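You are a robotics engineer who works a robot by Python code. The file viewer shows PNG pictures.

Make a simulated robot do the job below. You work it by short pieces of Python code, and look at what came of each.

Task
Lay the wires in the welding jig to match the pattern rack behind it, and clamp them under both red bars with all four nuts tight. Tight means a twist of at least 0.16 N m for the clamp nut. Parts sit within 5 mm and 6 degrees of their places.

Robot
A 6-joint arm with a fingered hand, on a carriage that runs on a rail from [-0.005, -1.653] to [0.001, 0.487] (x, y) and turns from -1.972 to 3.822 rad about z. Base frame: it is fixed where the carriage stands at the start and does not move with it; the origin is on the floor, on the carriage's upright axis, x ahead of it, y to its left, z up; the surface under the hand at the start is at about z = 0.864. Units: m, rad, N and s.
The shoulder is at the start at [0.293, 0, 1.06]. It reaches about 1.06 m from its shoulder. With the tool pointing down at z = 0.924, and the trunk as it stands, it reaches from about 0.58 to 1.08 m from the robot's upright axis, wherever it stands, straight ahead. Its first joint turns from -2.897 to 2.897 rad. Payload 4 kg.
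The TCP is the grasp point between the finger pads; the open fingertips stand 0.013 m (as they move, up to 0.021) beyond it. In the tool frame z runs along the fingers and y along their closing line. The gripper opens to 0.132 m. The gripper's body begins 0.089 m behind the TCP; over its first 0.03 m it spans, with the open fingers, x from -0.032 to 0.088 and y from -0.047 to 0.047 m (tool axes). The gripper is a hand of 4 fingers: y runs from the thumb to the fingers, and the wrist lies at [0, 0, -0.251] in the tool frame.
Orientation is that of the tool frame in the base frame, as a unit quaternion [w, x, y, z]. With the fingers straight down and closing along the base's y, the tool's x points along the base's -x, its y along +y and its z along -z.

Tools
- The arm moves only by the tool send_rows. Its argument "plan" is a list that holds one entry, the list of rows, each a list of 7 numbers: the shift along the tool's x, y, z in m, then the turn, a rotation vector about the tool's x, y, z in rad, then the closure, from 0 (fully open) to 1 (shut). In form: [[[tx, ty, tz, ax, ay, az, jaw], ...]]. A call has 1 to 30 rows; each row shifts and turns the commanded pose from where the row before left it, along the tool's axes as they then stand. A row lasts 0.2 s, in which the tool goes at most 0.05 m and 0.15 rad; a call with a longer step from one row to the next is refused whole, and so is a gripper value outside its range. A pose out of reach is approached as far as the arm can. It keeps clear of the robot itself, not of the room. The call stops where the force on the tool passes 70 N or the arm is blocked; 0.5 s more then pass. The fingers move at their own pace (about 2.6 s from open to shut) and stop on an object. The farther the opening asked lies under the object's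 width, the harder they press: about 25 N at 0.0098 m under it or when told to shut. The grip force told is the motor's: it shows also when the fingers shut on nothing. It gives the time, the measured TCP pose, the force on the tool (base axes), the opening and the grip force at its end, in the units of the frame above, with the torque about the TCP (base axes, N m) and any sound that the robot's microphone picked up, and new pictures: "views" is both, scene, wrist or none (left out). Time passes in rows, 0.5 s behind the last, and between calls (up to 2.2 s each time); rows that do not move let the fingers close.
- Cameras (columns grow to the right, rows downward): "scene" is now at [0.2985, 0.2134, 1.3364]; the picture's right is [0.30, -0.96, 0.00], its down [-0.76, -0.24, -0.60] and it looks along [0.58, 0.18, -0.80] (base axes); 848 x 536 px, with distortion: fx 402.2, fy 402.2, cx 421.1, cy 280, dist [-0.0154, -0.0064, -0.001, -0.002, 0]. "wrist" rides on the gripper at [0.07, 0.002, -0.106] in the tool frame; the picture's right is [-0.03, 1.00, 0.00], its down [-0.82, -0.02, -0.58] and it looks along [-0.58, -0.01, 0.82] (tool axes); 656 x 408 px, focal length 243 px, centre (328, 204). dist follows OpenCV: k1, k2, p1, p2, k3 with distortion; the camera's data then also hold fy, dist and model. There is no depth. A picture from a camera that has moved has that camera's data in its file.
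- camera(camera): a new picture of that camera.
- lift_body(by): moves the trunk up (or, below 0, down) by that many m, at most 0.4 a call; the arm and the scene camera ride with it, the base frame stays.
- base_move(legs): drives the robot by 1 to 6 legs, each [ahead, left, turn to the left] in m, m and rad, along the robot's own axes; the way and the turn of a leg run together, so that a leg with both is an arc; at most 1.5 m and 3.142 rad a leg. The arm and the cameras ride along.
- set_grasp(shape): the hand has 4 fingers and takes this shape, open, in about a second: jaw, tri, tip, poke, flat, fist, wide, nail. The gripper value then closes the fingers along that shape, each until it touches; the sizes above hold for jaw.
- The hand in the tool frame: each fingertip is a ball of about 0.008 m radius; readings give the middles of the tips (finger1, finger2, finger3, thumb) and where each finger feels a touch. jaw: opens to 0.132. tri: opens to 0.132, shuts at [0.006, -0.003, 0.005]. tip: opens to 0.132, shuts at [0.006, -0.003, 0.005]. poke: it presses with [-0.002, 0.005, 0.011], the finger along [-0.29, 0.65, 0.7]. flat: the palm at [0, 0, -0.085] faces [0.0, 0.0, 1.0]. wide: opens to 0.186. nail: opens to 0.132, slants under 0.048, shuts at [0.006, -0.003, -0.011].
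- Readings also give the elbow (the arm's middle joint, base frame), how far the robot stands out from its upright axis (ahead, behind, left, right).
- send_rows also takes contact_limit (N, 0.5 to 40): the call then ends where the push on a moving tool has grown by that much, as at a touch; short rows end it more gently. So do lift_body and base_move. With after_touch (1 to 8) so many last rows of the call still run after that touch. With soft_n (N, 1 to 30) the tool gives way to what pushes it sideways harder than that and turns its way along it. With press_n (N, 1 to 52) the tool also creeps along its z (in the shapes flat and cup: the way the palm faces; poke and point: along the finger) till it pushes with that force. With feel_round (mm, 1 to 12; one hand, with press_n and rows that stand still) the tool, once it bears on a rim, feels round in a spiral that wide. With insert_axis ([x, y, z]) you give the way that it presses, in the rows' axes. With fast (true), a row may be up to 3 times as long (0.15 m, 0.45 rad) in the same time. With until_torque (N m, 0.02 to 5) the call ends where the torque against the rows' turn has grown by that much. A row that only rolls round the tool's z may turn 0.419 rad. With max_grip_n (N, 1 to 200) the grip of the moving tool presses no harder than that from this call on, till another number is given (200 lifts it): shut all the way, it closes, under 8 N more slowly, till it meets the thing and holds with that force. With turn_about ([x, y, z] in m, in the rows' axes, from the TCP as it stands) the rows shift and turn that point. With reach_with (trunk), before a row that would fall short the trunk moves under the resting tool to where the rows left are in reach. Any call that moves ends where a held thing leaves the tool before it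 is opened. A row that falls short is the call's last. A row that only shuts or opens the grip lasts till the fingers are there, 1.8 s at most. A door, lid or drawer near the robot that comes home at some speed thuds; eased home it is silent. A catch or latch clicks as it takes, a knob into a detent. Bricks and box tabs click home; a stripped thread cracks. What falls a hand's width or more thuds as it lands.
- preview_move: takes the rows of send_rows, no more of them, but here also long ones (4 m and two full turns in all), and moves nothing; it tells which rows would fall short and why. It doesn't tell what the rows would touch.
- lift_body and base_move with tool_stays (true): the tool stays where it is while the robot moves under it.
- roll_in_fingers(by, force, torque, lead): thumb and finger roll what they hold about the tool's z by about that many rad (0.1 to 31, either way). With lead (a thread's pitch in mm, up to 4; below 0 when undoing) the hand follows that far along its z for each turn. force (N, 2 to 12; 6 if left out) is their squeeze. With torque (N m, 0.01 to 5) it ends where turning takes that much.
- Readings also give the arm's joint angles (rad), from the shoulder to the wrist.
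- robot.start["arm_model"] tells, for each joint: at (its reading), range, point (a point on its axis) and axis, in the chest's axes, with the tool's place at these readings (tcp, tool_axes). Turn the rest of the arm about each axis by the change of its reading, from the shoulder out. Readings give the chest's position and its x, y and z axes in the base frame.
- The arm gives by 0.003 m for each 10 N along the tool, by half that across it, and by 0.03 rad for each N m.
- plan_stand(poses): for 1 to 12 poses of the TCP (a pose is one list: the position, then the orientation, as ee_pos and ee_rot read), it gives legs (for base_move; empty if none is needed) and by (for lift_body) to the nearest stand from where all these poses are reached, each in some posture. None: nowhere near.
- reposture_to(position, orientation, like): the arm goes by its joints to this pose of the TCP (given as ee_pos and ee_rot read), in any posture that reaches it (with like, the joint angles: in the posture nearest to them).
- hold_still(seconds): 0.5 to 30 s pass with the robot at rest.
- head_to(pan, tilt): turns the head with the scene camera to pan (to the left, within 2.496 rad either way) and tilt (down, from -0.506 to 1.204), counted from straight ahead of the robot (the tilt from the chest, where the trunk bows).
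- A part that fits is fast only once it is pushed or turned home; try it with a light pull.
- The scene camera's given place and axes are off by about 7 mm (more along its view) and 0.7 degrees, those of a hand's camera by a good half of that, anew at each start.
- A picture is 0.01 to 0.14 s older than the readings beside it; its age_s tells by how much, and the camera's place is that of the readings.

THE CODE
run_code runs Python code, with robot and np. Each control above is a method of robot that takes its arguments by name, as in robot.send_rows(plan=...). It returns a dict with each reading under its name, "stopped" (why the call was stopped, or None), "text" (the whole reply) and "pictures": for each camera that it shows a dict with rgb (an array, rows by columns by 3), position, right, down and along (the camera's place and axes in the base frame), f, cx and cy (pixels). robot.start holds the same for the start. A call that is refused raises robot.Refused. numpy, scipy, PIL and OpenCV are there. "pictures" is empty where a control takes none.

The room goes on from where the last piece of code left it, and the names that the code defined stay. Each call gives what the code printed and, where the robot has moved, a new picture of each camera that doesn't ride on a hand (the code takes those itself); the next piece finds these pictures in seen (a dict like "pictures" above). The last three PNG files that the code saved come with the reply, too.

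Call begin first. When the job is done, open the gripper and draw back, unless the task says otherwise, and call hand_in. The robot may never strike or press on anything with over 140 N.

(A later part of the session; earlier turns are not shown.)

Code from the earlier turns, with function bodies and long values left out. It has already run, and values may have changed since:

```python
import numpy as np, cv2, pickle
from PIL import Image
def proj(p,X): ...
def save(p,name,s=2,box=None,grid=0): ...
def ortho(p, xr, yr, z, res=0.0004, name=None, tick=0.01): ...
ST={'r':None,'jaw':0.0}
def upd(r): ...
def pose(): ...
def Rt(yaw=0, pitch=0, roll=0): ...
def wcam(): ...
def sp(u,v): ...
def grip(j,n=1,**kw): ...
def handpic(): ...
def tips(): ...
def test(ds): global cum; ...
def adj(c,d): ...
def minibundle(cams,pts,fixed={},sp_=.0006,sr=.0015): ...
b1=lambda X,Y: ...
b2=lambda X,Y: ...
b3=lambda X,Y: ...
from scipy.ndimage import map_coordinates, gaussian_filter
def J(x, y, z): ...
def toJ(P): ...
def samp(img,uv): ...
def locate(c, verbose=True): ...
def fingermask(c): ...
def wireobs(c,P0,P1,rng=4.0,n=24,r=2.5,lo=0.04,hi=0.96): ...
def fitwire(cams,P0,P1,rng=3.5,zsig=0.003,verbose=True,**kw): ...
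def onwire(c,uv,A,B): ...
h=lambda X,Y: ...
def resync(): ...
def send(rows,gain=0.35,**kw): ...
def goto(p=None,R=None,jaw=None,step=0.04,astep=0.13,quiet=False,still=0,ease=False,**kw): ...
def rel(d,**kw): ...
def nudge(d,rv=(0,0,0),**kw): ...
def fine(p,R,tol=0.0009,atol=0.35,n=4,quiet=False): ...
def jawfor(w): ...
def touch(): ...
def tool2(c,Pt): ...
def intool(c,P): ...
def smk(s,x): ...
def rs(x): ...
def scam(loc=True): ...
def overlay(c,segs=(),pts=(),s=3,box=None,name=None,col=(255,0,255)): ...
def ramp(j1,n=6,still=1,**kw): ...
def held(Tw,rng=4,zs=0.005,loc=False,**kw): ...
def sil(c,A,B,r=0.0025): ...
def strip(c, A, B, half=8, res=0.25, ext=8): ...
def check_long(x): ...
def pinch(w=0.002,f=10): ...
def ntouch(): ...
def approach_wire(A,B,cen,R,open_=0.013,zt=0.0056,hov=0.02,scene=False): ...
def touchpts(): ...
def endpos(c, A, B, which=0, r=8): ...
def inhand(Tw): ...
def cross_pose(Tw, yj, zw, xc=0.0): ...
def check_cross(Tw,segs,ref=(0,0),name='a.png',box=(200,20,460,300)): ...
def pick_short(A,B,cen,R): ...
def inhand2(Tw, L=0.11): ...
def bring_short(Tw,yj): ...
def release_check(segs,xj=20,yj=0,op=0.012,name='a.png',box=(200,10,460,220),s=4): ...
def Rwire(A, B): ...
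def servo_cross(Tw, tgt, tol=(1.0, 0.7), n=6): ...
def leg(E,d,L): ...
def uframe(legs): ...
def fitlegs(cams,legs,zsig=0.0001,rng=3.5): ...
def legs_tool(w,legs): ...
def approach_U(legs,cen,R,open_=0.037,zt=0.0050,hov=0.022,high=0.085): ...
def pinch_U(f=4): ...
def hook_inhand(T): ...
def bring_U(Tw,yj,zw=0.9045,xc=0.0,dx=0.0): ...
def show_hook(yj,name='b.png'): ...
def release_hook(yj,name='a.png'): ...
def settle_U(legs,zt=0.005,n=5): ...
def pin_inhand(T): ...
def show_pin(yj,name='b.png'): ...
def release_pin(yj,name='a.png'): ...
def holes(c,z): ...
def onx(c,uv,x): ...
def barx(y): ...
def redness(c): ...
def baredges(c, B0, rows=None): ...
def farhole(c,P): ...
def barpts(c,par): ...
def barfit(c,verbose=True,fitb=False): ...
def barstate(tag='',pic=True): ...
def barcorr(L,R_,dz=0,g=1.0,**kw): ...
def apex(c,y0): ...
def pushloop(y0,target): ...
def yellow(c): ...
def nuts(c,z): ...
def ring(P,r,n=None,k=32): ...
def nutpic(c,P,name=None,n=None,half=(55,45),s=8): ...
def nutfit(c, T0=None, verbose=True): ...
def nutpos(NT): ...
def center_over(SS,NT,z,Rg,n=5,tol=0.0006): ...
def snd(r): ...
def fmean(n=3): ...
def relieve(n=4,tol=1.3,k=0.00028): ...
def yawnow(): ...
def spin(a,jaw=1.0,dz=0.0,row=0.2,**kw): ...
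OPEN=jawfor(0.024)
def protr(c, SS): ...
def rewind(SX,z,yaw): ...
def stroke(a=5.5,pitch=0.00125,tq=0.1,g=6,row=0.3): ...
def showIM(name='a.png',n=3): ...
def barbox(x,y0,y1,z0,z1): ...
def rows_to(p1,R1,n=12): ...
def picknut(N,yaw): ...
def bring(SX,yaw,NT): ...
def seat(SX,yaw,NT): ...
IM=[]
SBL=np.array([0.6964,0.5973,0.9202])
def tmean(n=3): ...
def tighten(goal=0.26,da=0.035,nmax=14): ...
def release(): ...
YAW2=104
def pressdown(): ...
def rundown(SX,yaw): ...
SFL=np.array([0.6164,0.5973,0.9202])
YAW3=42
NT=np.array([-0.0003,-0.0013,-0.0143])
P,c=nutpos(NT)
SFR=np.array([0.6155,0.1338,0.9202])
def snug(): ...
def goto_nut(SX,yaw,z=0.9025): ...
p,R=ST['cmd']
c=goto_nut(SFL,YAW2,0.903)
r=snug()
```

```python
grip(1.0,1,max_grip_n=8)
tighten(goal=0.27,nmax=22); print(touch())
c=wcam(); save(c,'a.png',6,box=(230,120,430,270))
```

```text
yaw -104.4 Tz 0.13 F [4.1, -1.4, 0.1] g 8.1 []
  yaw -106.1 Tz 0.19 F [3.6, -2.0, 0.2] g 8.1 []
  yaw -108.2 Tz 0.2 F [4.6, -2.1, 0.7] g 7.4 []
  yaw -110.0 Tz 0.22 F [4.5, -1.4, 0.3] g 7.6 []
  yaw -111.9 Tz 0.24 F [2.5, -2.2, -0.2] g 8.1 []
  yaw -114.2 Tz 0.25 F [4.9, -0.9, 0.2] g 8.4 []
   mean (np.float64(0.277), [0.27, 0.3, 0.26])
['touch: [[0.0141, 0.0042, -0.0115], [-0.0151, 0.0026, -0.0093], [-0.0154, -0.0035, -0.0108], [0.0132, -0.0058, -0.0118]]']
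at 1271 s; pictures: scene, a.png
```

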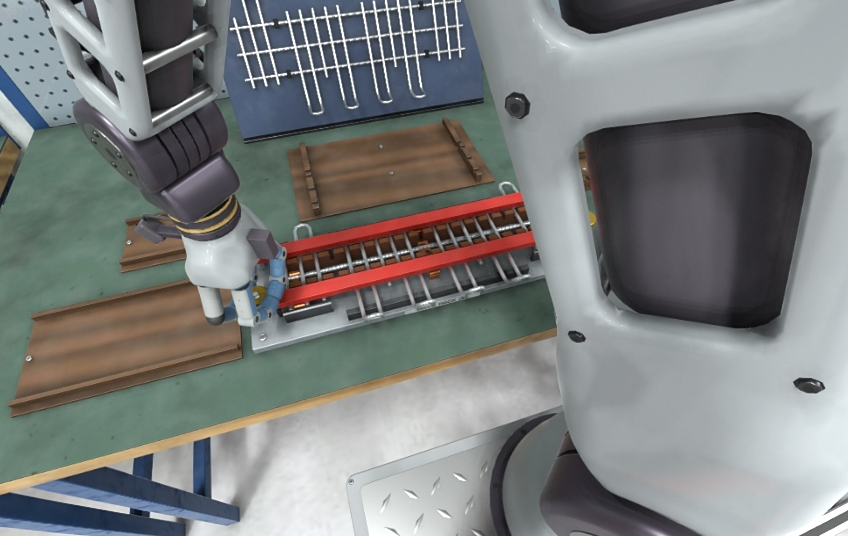

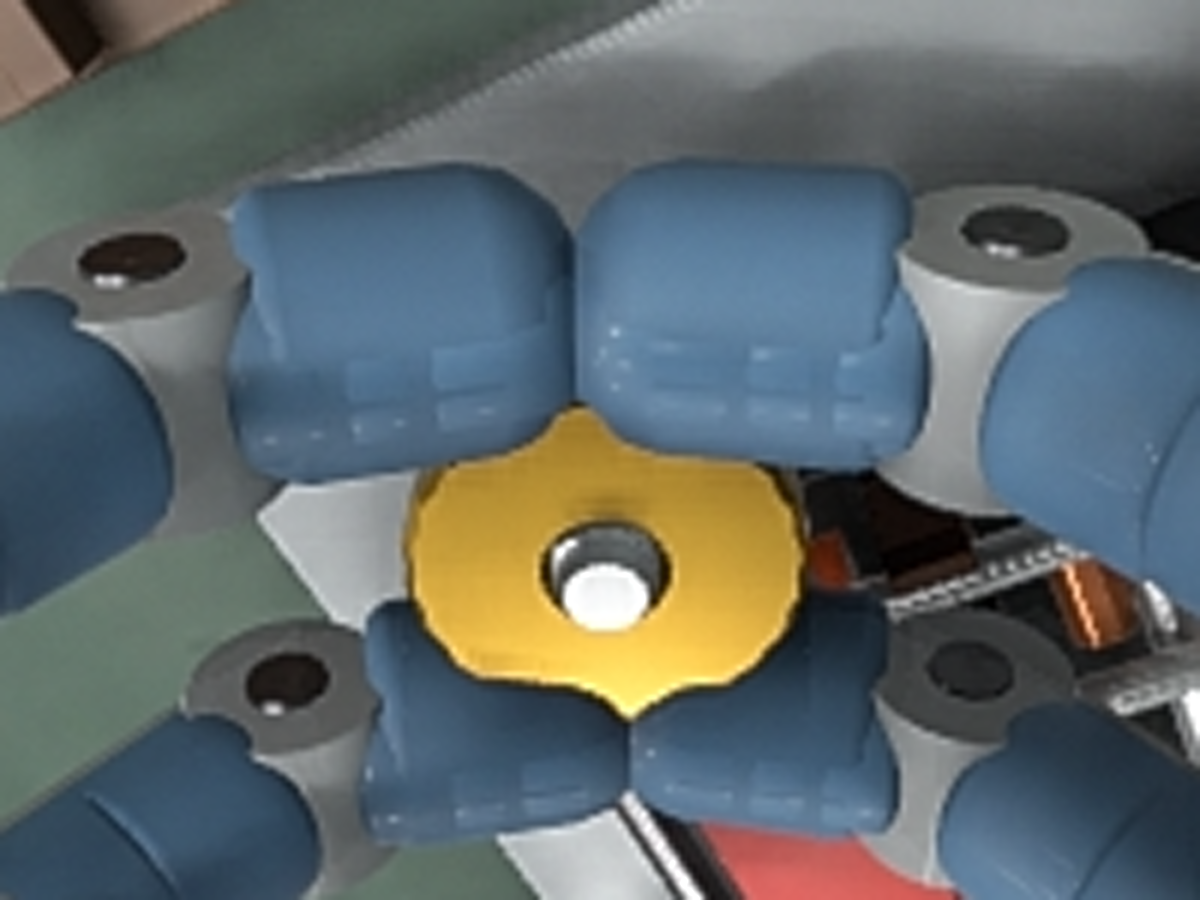

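```python
c=release(); print('protr FL',protr(c,SFL)[0]); IM.clear(); IM.append(save(c,None,6,box=(285,170,375,260)))
def recheck(SX,yaw,goal=0.27):
    c=goto_nut(SX,yaw,0.9025)
    grip(1.0,2,max_grip_n=8); print(tips(),ntouch(),ST['r']['wrist_torque'],ST['r']['contact_force'])
    tighten(goal=goal,nmax=22); c=release(); print('protr',protr(c,SX)[0])
recheck(SBL,-40)
recheck(np.array([0.6955,0.1337,0.9202]),0)
showIM('c.png',3)
```

```text
open [-0.03, -0.01, 0.0] [-0.3, -0.1, -0.8] 0 []
protr FL 3.212969666358647
 pos [0.6973 0.5958 0.902 ] rv [ -0.2   0.1 -40.2] F [-0.6, -0.7, -0.5] T [0.01, -0.01, -0.01] w 0.0258 g 0.0 stop None
at nut [0.697  0.598  0.9032] protr 3.38 0
gapA 0.7 gapB 1.1 midA -0.0 midB -1.2 z [-12.6  -9.8 -11.4 -11.3] 4 [0.02, 0.01, 0.06] [2.9, 0.7, 0.3]
  yaw -41.6 Tz 0.03 F [4.1, -0.5, 0.2] g 7.8 []
  yaw -43.7 Tz 0.08 F [4.1, -1.1, 0.3] g 8.0 []
  yaw -45.6 Tz 0.15 F [5.6, 0.2, 0.4] g 8.4 []
  yaw -47.9 Tz 0.12 F [4.8, 1.7, 1.0] g 8.5 []
  yaw -49.6 Tz 0.17 F [4.3, 2.9, 1.1] g 8.2 []
  yaw -51.8 Tz 0.17 F [5.3, 0.1, 0.3] g 8.4 []
  yaw -53.6 Tz 0.07 F [5.2, -2.0, -0.2] g 7.8 []
  yaw -55.8 Tz 0.16 F [5.5, -1.8, -0.7] g 7.6 []
  yaw -57.4 Tz 0.21 F [1.4, -0.7, 0.2] g 8.4 []
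  yaw -59.3 Tz 0.22 F [-0.3, -0.2, -0.9] g 8.0 []
  yaw -61.6 Tz 0.27 F [2.2, 0.0, -2.5] g 8.1 []
   mean (np.float64(0.277), [0.27, 0.3, 0.26])
open [0.01, 0.01, 0.01] [0.3, 0.0, 0.0] 0 []
protr 3.4107003793516784
 pos [0.6956 0.1323 0.9022] rv [-0.1  0.1  0.1] F [-0.8, -0.5, 0.5] T [0.04, 0.01, -0.01] w 0.0246 g 0.0 stop None
at nut [0.6961 0.1338 0.9031] protr 3.49 0
gapA 3.2 gapB -1.1 midA 0.8 midB -0.0 z [-12.   -9.7 -11.5 -10.2] 4 [-0.02, -0.02, 0.03] [-1.1, 0.0, -0.4]
  yaw -1.7 Tz 0.1 F [-0.3, -0.1, 0.2] g 7.6 []
  yaw -3.4 Tz 0.11 F [0.0, -0.8, 0.2] g 7.6 []
  yaw -5.6 Tz 0.1 F [-0.9, -1.9, 0.8] g 7.9 []
  yaw -7.1 Tz 0.14 F [-0.2, -2.1, -0.1] g 7.9 []
  yaw -9.5 Tz 0.18 F [-2.1, -4.3, 0.0] g 7.6 []
  yaw -11.2 Tz 0.19 F [-1.7, -3.3, -0.4] g 8.2 []
  yaw -13.7 Tz 0.15 F [0.6, -1.1, -2.9] g 7.6 []
  yaw -15.5 Tz 0.19 F [-0.8, -1.0, 0.0] g 8.0 []
  yaw -17.4 Tz 0.25 F [0.1, -1.5, -1.1] g 8.1 []
   mean (np.float64(0.25), [0.24, 0.25, 0.26])
  yaw -19.1 Tz 0.32 F [-0.5, 0.3, -3.1] g 8.1 []
   mean (np.float64(0.307), [0.32, 0.31, 0.29])
open [-0.04, 0.04, 0.0] [0.4, 0.2, -0.2] 0 []
protr 3.4682944835339367
at 1319 s; pictures: scene, c.png
```

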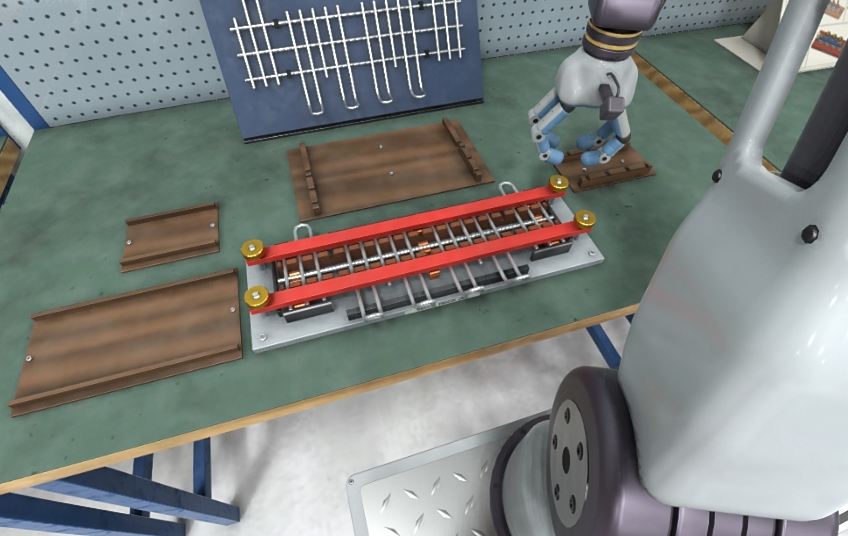

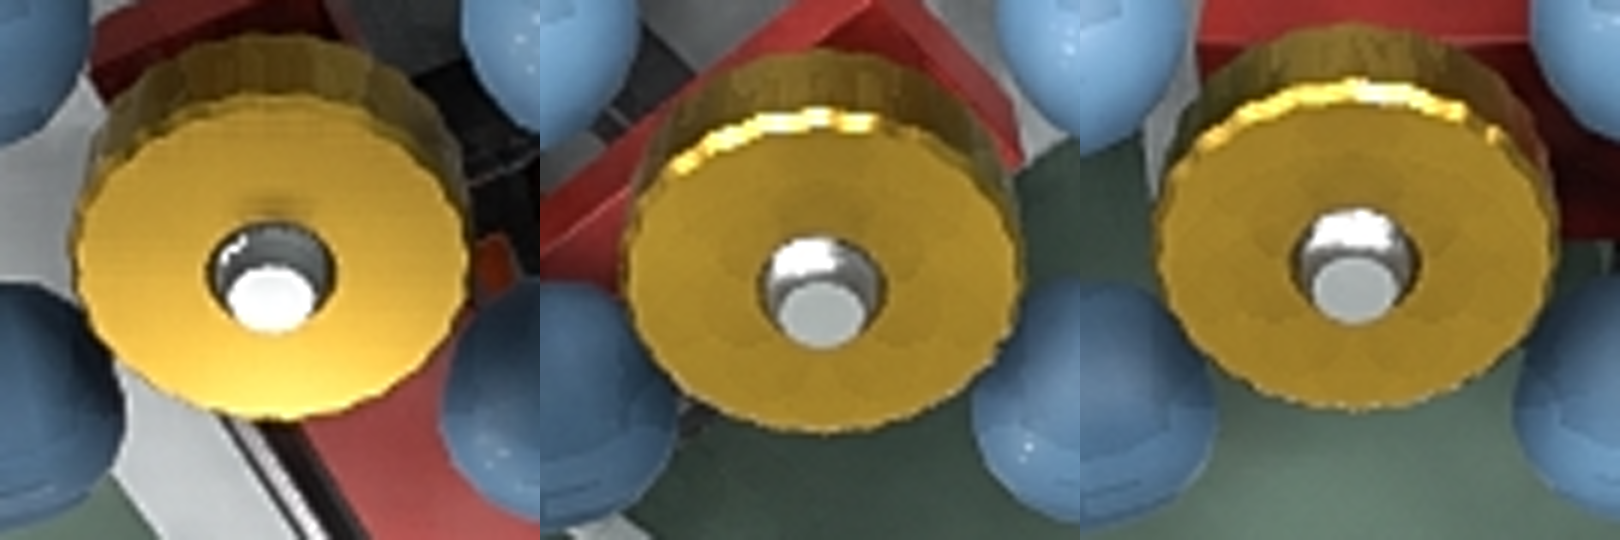

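```python
def knurl(c,SX,N=None):
    p,R=c['tp']; T0=R.T@(np.r_[SX[:2],0.9168]-p); T_=nutfit(c,T0,verbose=False)
    f=yellow(c); A_=np.radians(np.arange(75,286,1.0)); rr=[]
    ts=np.arange(0.012,0.018,0.00005)
    for a in A_:
        d=np.array([np.cos(a),np.sin(a),0]); v=samp(f,proj(c,p+(T_+d*ts[:,None])@R.T))
        lo=v[-15:].mean(); hi=np.median(v[:20]); rr.append(ts[0]+np.clip((v-lo)/(hi-lo),0,1).sum()*0.00005)
    rr=np.array(rr)*1e3; rr=rr-gaussian_filter(rr,9); rr=np.clip(rr,-0.4,0.4)
    dirs=np.c_[np.cos(A_),np.sin(A_),0*A_]@R.T; ab=np.arctan2(dirs[:,1],dirs[:,0])
    Z={n:np.mean(rr*np.exp(1j*n*ab)) for n in range(14,40)}
    if N is None: N=max(Z,key=lambda n:abs(Z[n]))
    return N,round(abs(Z[N])*2,3),round(np.degrees(np.angle(Z[N]))/N,2)
c=goto_nut(SFR,0,0.9025); k0=knurl(c,SFR); print(k0,knurl(wcam(),SFR))
grip(1.0,2,max_grip_n=8); print(tips(),ntouch(),ST['r']['wrist_torque'],ST['r']['contact_force'])
tighten(goal=0.21,nmax=22)
h_,c=rewind(SFR,0.9025,0); print(knurl(c,SFR,k0[0]),knurl(wcam(),SFR,k0[0]))
IM[:]=IM[-2:]; showIM('c.png',2)
```

```text
pos [0.6167 0.1328 0.9026] rv [-0.3  0.2 -0.2] F [0.5, 0.1, -0.5] T [-0.02, -0.01, -0.02] w 0.0246 g 0.1 stop None
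at nut [0.6154 0.1343 0.9014] protr 3.46 0
(24, np.float64(0.066), np.float64(-5.1)) (24, np.float64(0.068), np.float64(-5.12))
gapA 4.4 gapB 1.7 midA 1.1 midB -1.2 z [-10.7  -8.6 -10.4 -10.1] 4 [0.01, -0.02, 0.0] [0.8, 2.4, -0.3]
  yaw -1.5 Tz 0.08 F [0.1, 0.5, 0.8] g 8.0 []
  yaw -3.6 Tz 0.11 F [0.3, 0.4, -0.2] g 8.4 []
  yaw -5.6 Tz 0.14 F [-0.1, 0.3, -0.6] g 8.0 []
  yaw -7.3 Tz 0.16 F [0.9, 2.8, -0.3] g 8.0 []
  yaw -9.6 Tz 0.17 F [-0.3, 0.3, 0.1] g 8.2 []
  yaw -11.7 Tz 0.18 F [-0.1, -1.5, 0.1] g 7.8 []
  yaw -13.3 Tz 0.18 F [-3.7, -0.8, 0.6] g 7.7 []
  yaw -15.4 Tz 0.19 F [-1.0, -0.5, 0.6] g 7.5 []
   mean (np.float64(0.177), [0.18, 0.17, 0.18])
  yaw -17.2 Tz 0.22 F [-0.9, 1.1, 0.7] g 8.0 []
   mean (np.float64(0.18), [0.18, 0.19, 0.17])
  yaw -19.5 Tz 0.21 F [-3.8, -1.3, -0.3] g 7.8 []
   mean (np.float64(0.17), [0.17, 0.15, 0.19])
  yaw -21.6 Tz 0.24 F [-0.2, 2.3, -0.3] g 7.9 []
   mean (np.float64(0.223), [0.24, 0.22, 0.21])
rewound [0.6157 0.1336 0.9029] touch 0 protr 3.49 nut top [0.6153 0.1332 0.9167]
(24, np.float64(0.054), np.float64(-5.52)) (24, np.float64(0.052), np.float64(-5.37))
at 1344 s; pictures: scene, c.png
```

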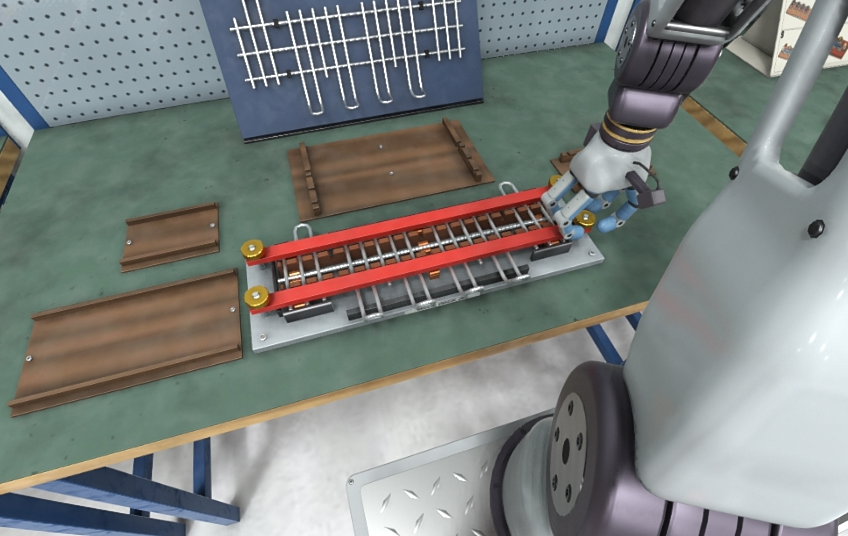

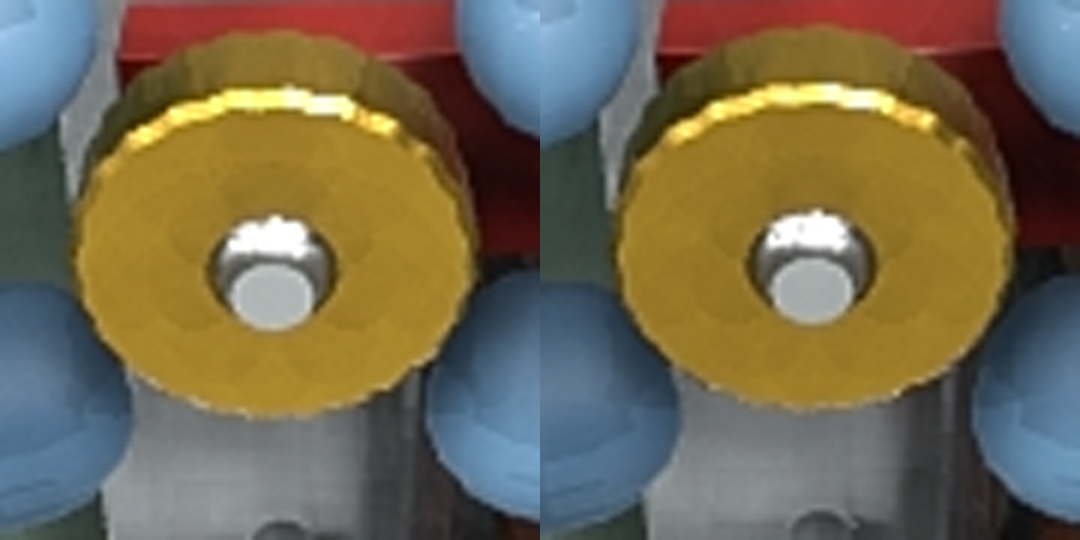

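```python
grip(1.0,2,max_grip_n=10); print(tips(),ntouch(),ST['r']['wrist_torque'],ST['r']['contact_force'])
tighten(goal=0.19,nmax=6)
h_,c=rewind(SFR,0.9025,0); print(knurl(c,SFR,24),knurl(wcam(),SFR,24))
grip(1.0,2,max_grip_n=10); print(tips(),ntouch(),ST['r']['wrist_torque'],ST['r']['contact_force'])
tighten(goal=0.28,nmax=22)
h_,c=rewind(SFR,0.9025,0); print(knurl(c,SFR,24),knurl(wcam(),SFR,24))
showIM('c.png',2)
```

```text
gapA 4.0 gapB 2.3 midA 0.9 midB -1.8 z [-10.6 -10.4 -11.6  -9. ] 4 [0.0, -0.03, 0.03] [-0.3, -0.4, 0.7]
  yaw -2.1 Tz 0.05 F [-0.5, 0.9, 0.3] g 9.3 []
  yaw -3.6 Tz 0.08 F [0.7, 3.6, -0.6] g 9.9 []
  yaw -5.8 Tz 0.14 F [1.6, 3.7, 0.1] g 9.8 []
  yaw -7.7 Tz 0.17 F [0.6, 0.8, -0.3] g 9.8 []
   mean (np.float64(0.173), [0.17, 0.18, 0.17])
  yaw -9.5 Tz 0.2 F [0.1, 1.9, -0.6] g 9.7 []
   mean (np.float64(0.2), [0.21, 0.21, 0.18])
rewound [0.6158 0.1335 0.9032] touch 0 protr 3.36 nut top [0.6158 0.1342 0.9164]
(24, np.float64(0.062), np.float64(-4.74)) (24, np.float64(0.06), np.float64(-4.71))
gapA -0.1 gapB 0.4 midA 1.2 midB -1.5 z [-12.5 -11.2 -11.8 -12.1] 4 [-0.01, 0.01, -0.04] [-0.7, 1.2, 0.7]
  yaw -1.7 Tz 0.03 F [1.1, 2.9, 0.2] g 10.2 []
  yaw -3.8 Tz 0.08 F [1.6, 2.8, 0.6] g 10.1 []
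  yaw -6.0 Tz 0.16 F [1.6, 2.0, -0.5] g 10.4 []
  yaw -7.7 Tz 0.15 F [-0.2, 0.8, -0.7] g 9.2 []
  yaw -9.8 Tz 0.19 F [1.3, 3.5, 1.0] g 9.7 []
  yaw -11.6 Tz 0.18 F [-1.0, 0.5, -0.8] g 9.9 []
  yaw -14.0 Tz 0.09 F [1.8, 2.9, 0.3] g 10.3 []
  yaw -16.0 Tz 0.12 F [-0.4, -0.6, -0.1] g 10.1 []
  yaw -17.6 Tz 0.16 F [0.4, 3.0, 0.4] g 9.9 []
  yaw -19.7 Tz 0.19 F [-1.4, 1.2, 0.0] g 9.6 []
  yaw -21.8 Tz 0.24 F [-0.6, -0.3, 0.2] g 10.6 []
  yaw -23.4 Tz 0.27 F [-1.7, -0.4, -0.6] g 10.1 []
   mean (np.float64(0.277), [0.27, 0.28, 0.28])
rewound [0.6155 0.1344 0.9017] touch 0 protr 3.46 nut top [0.6155 0.1328 0.9163]
(24, np.float64(0.076), np.float64(-6.04)) (24, np.float64(0.075), np.float64(-6.23))
at 1368 s; pictures: scene, c.png
```

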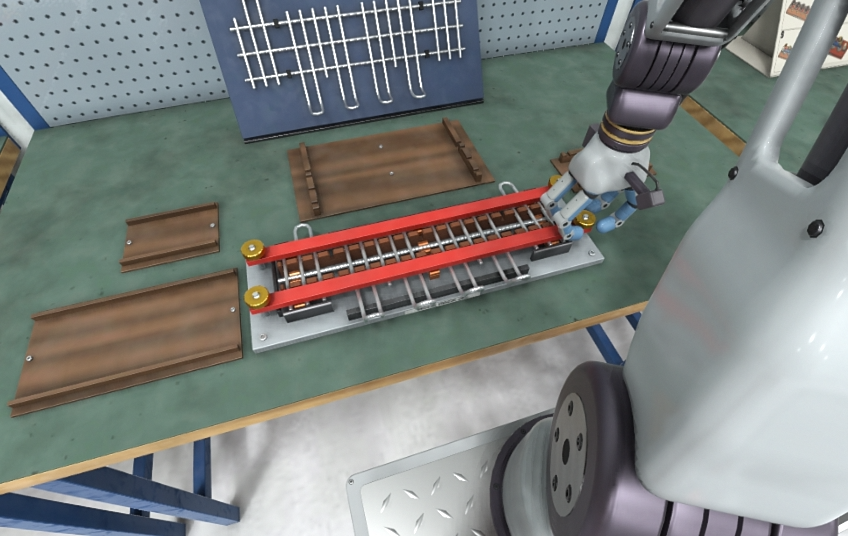

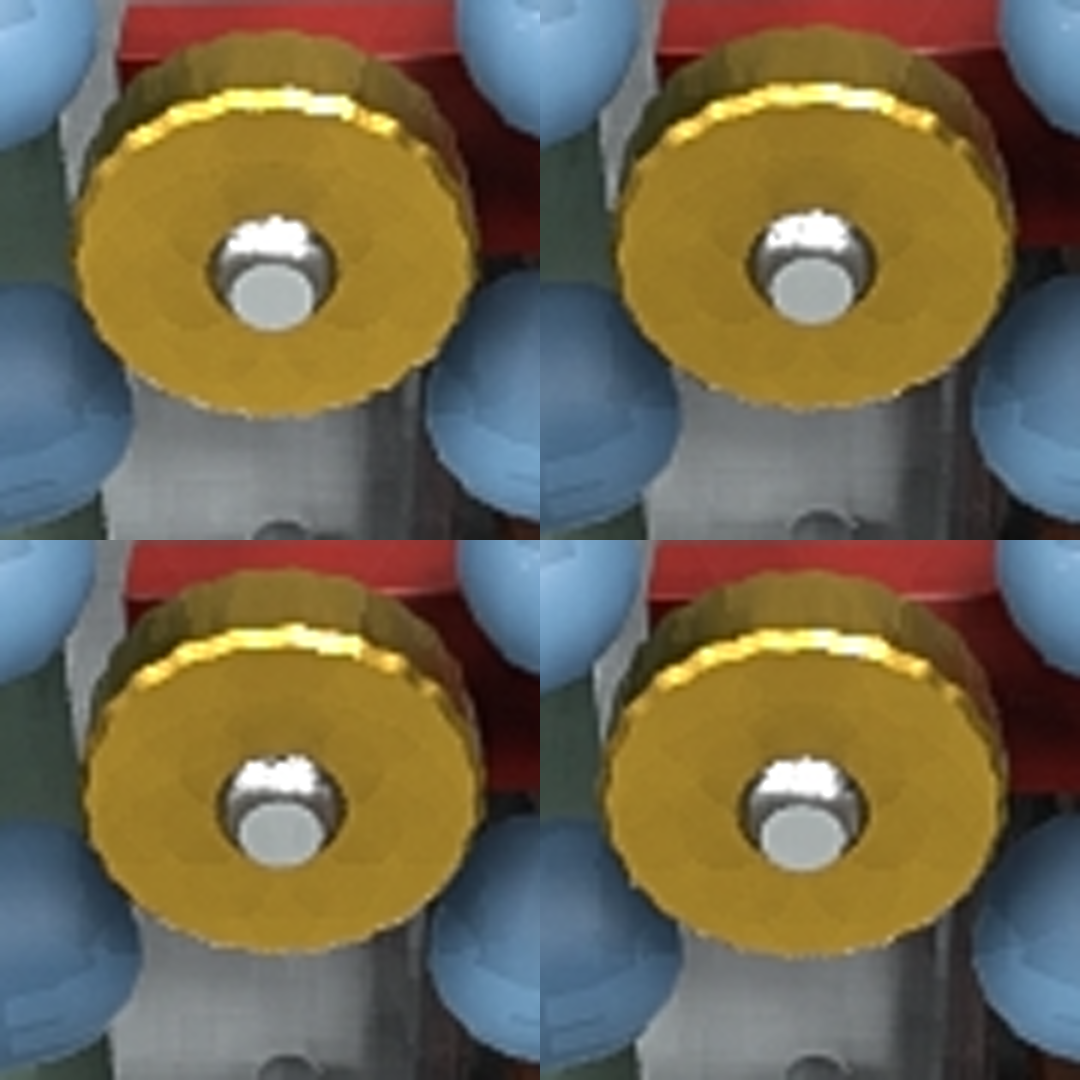

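```python
p,R=ST['cmd']; goto(p+[0,0,0.07],R,step=0.012,quiet=True)
goto([0.65,0.2,1.03],Rt(0,5),quiet=True)
r=upd(robot.set_grasp(shape='jaw')); ST['jaw']=0
TV=[]
for y in (-160,0,160):
    goto(J(0,y,1.04),Rt(0,12),jaw=0,still=1,quiet=True); TV.append(wcam())
TVL=[locate(c) for c in TV]
ims=[ortho(c,(0.525,0.765),(0.365+a*1e-3,0.365+b*1e-3),0.889,res=0.00033) for c,(a,b) in zip(TVL[::-1],((80,270),(-80,80),(-270,-80)))]
Image.fromarray(np.hstack(ims)).save('a.png')
goto([0.72,0.10,1.10],Rt(0,0),quiet=True)
r=upd(robot.head_to(pan=-0.25,tilt=0.72)); s=scam(); save(s,'s.png',2)
```

```text
locate n 191 d [ 0.57 -0.34 -0.04] [-0.03 -0.01 -0.  ] rms mm 0.21
locate n 272 d [-0.17 -0.29  0.78] [-0.04  0.   -0.01] rms mm 0.24
locate n 199 d [-0.02 -0.49  0.25] [ 0.02 -0.01  0.01] rms mm 0.23
at 1379 s; pictures: scene, a.png, s.png
```

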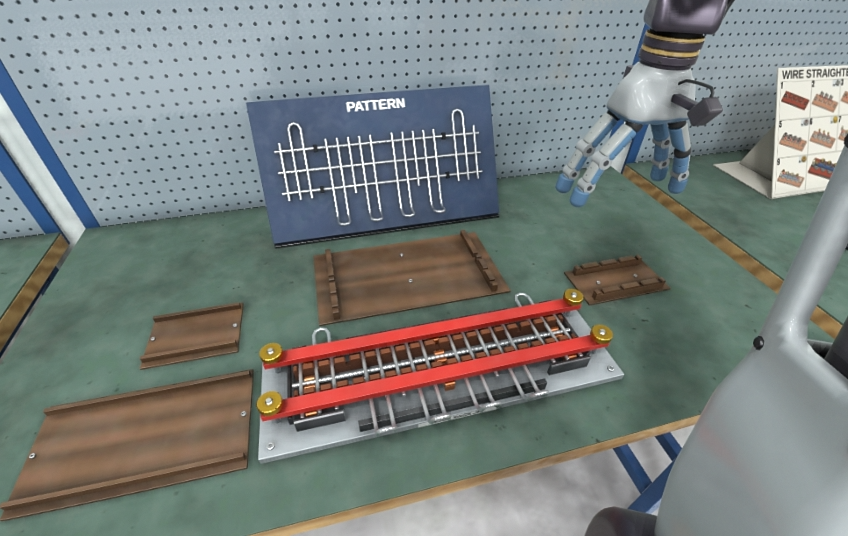

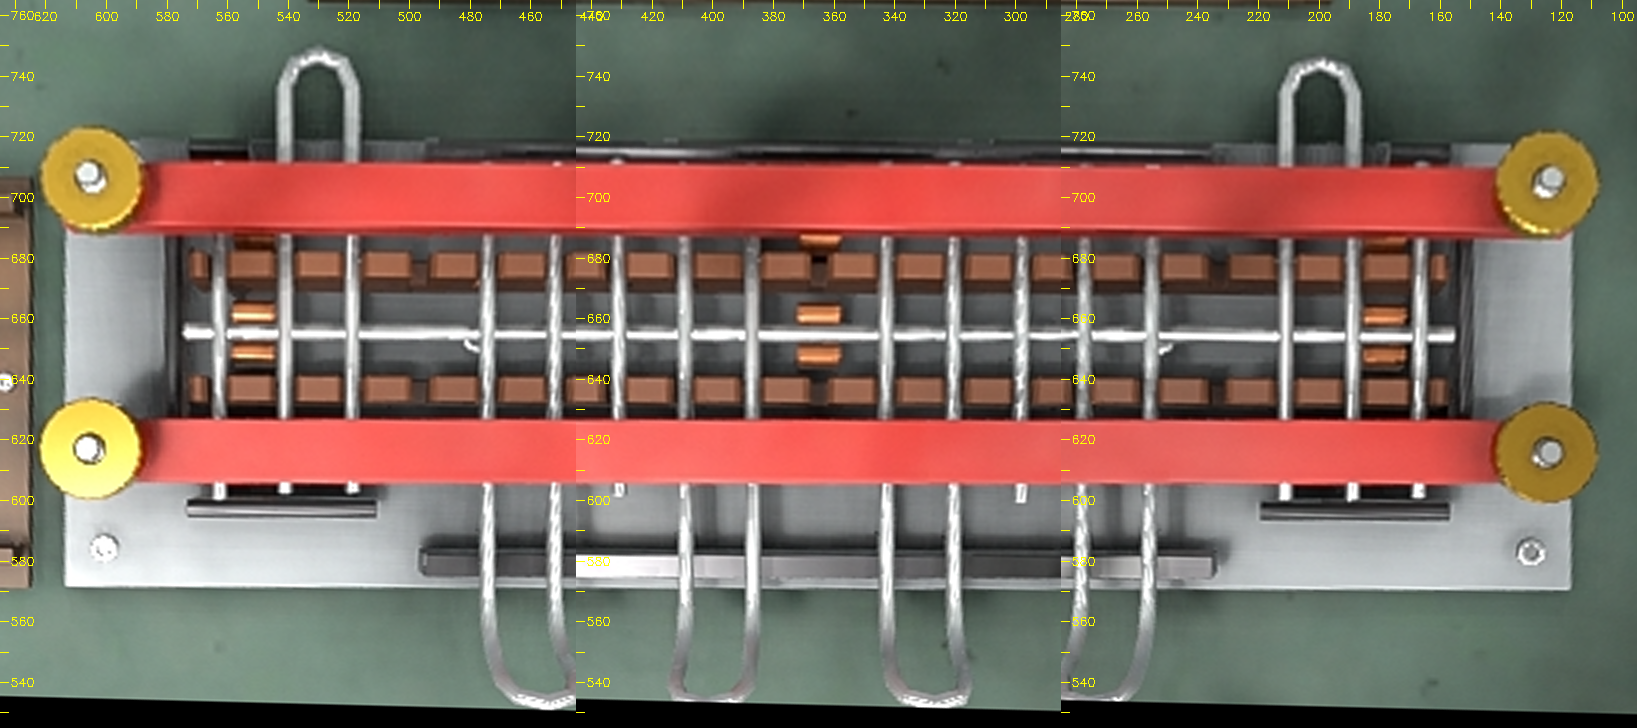

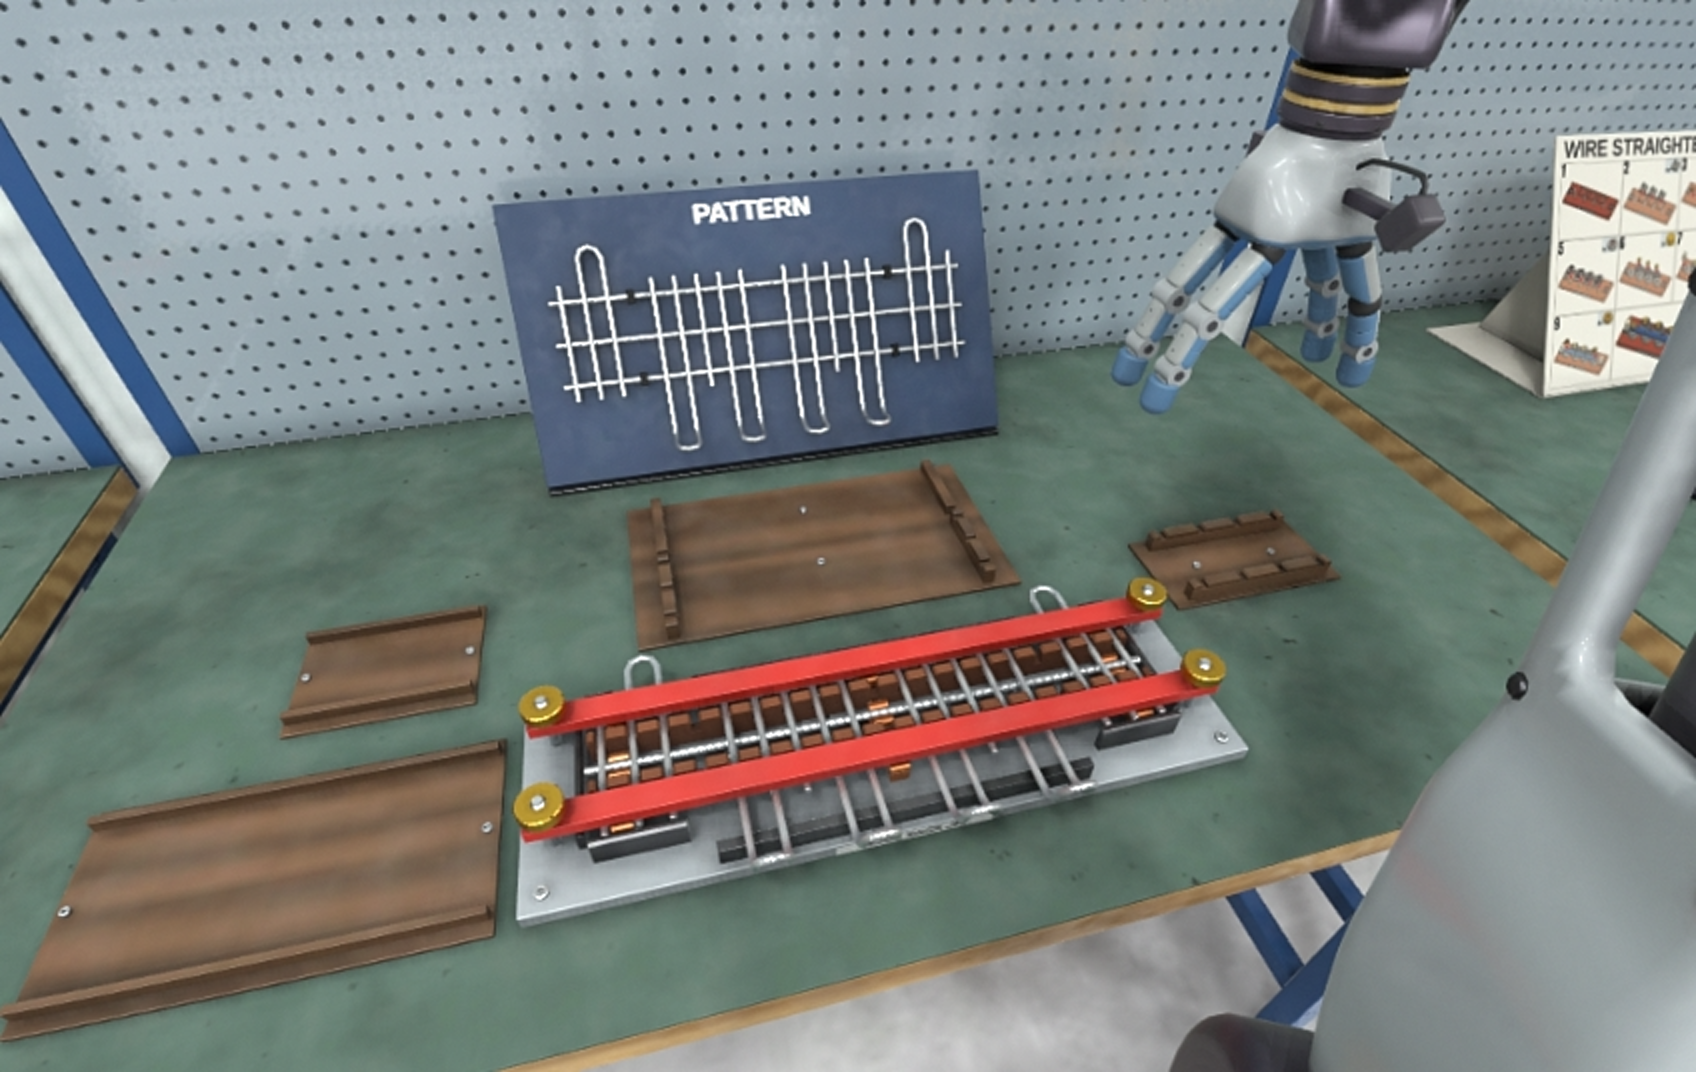

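Request:
hand_in()

```text
Handed in.
```

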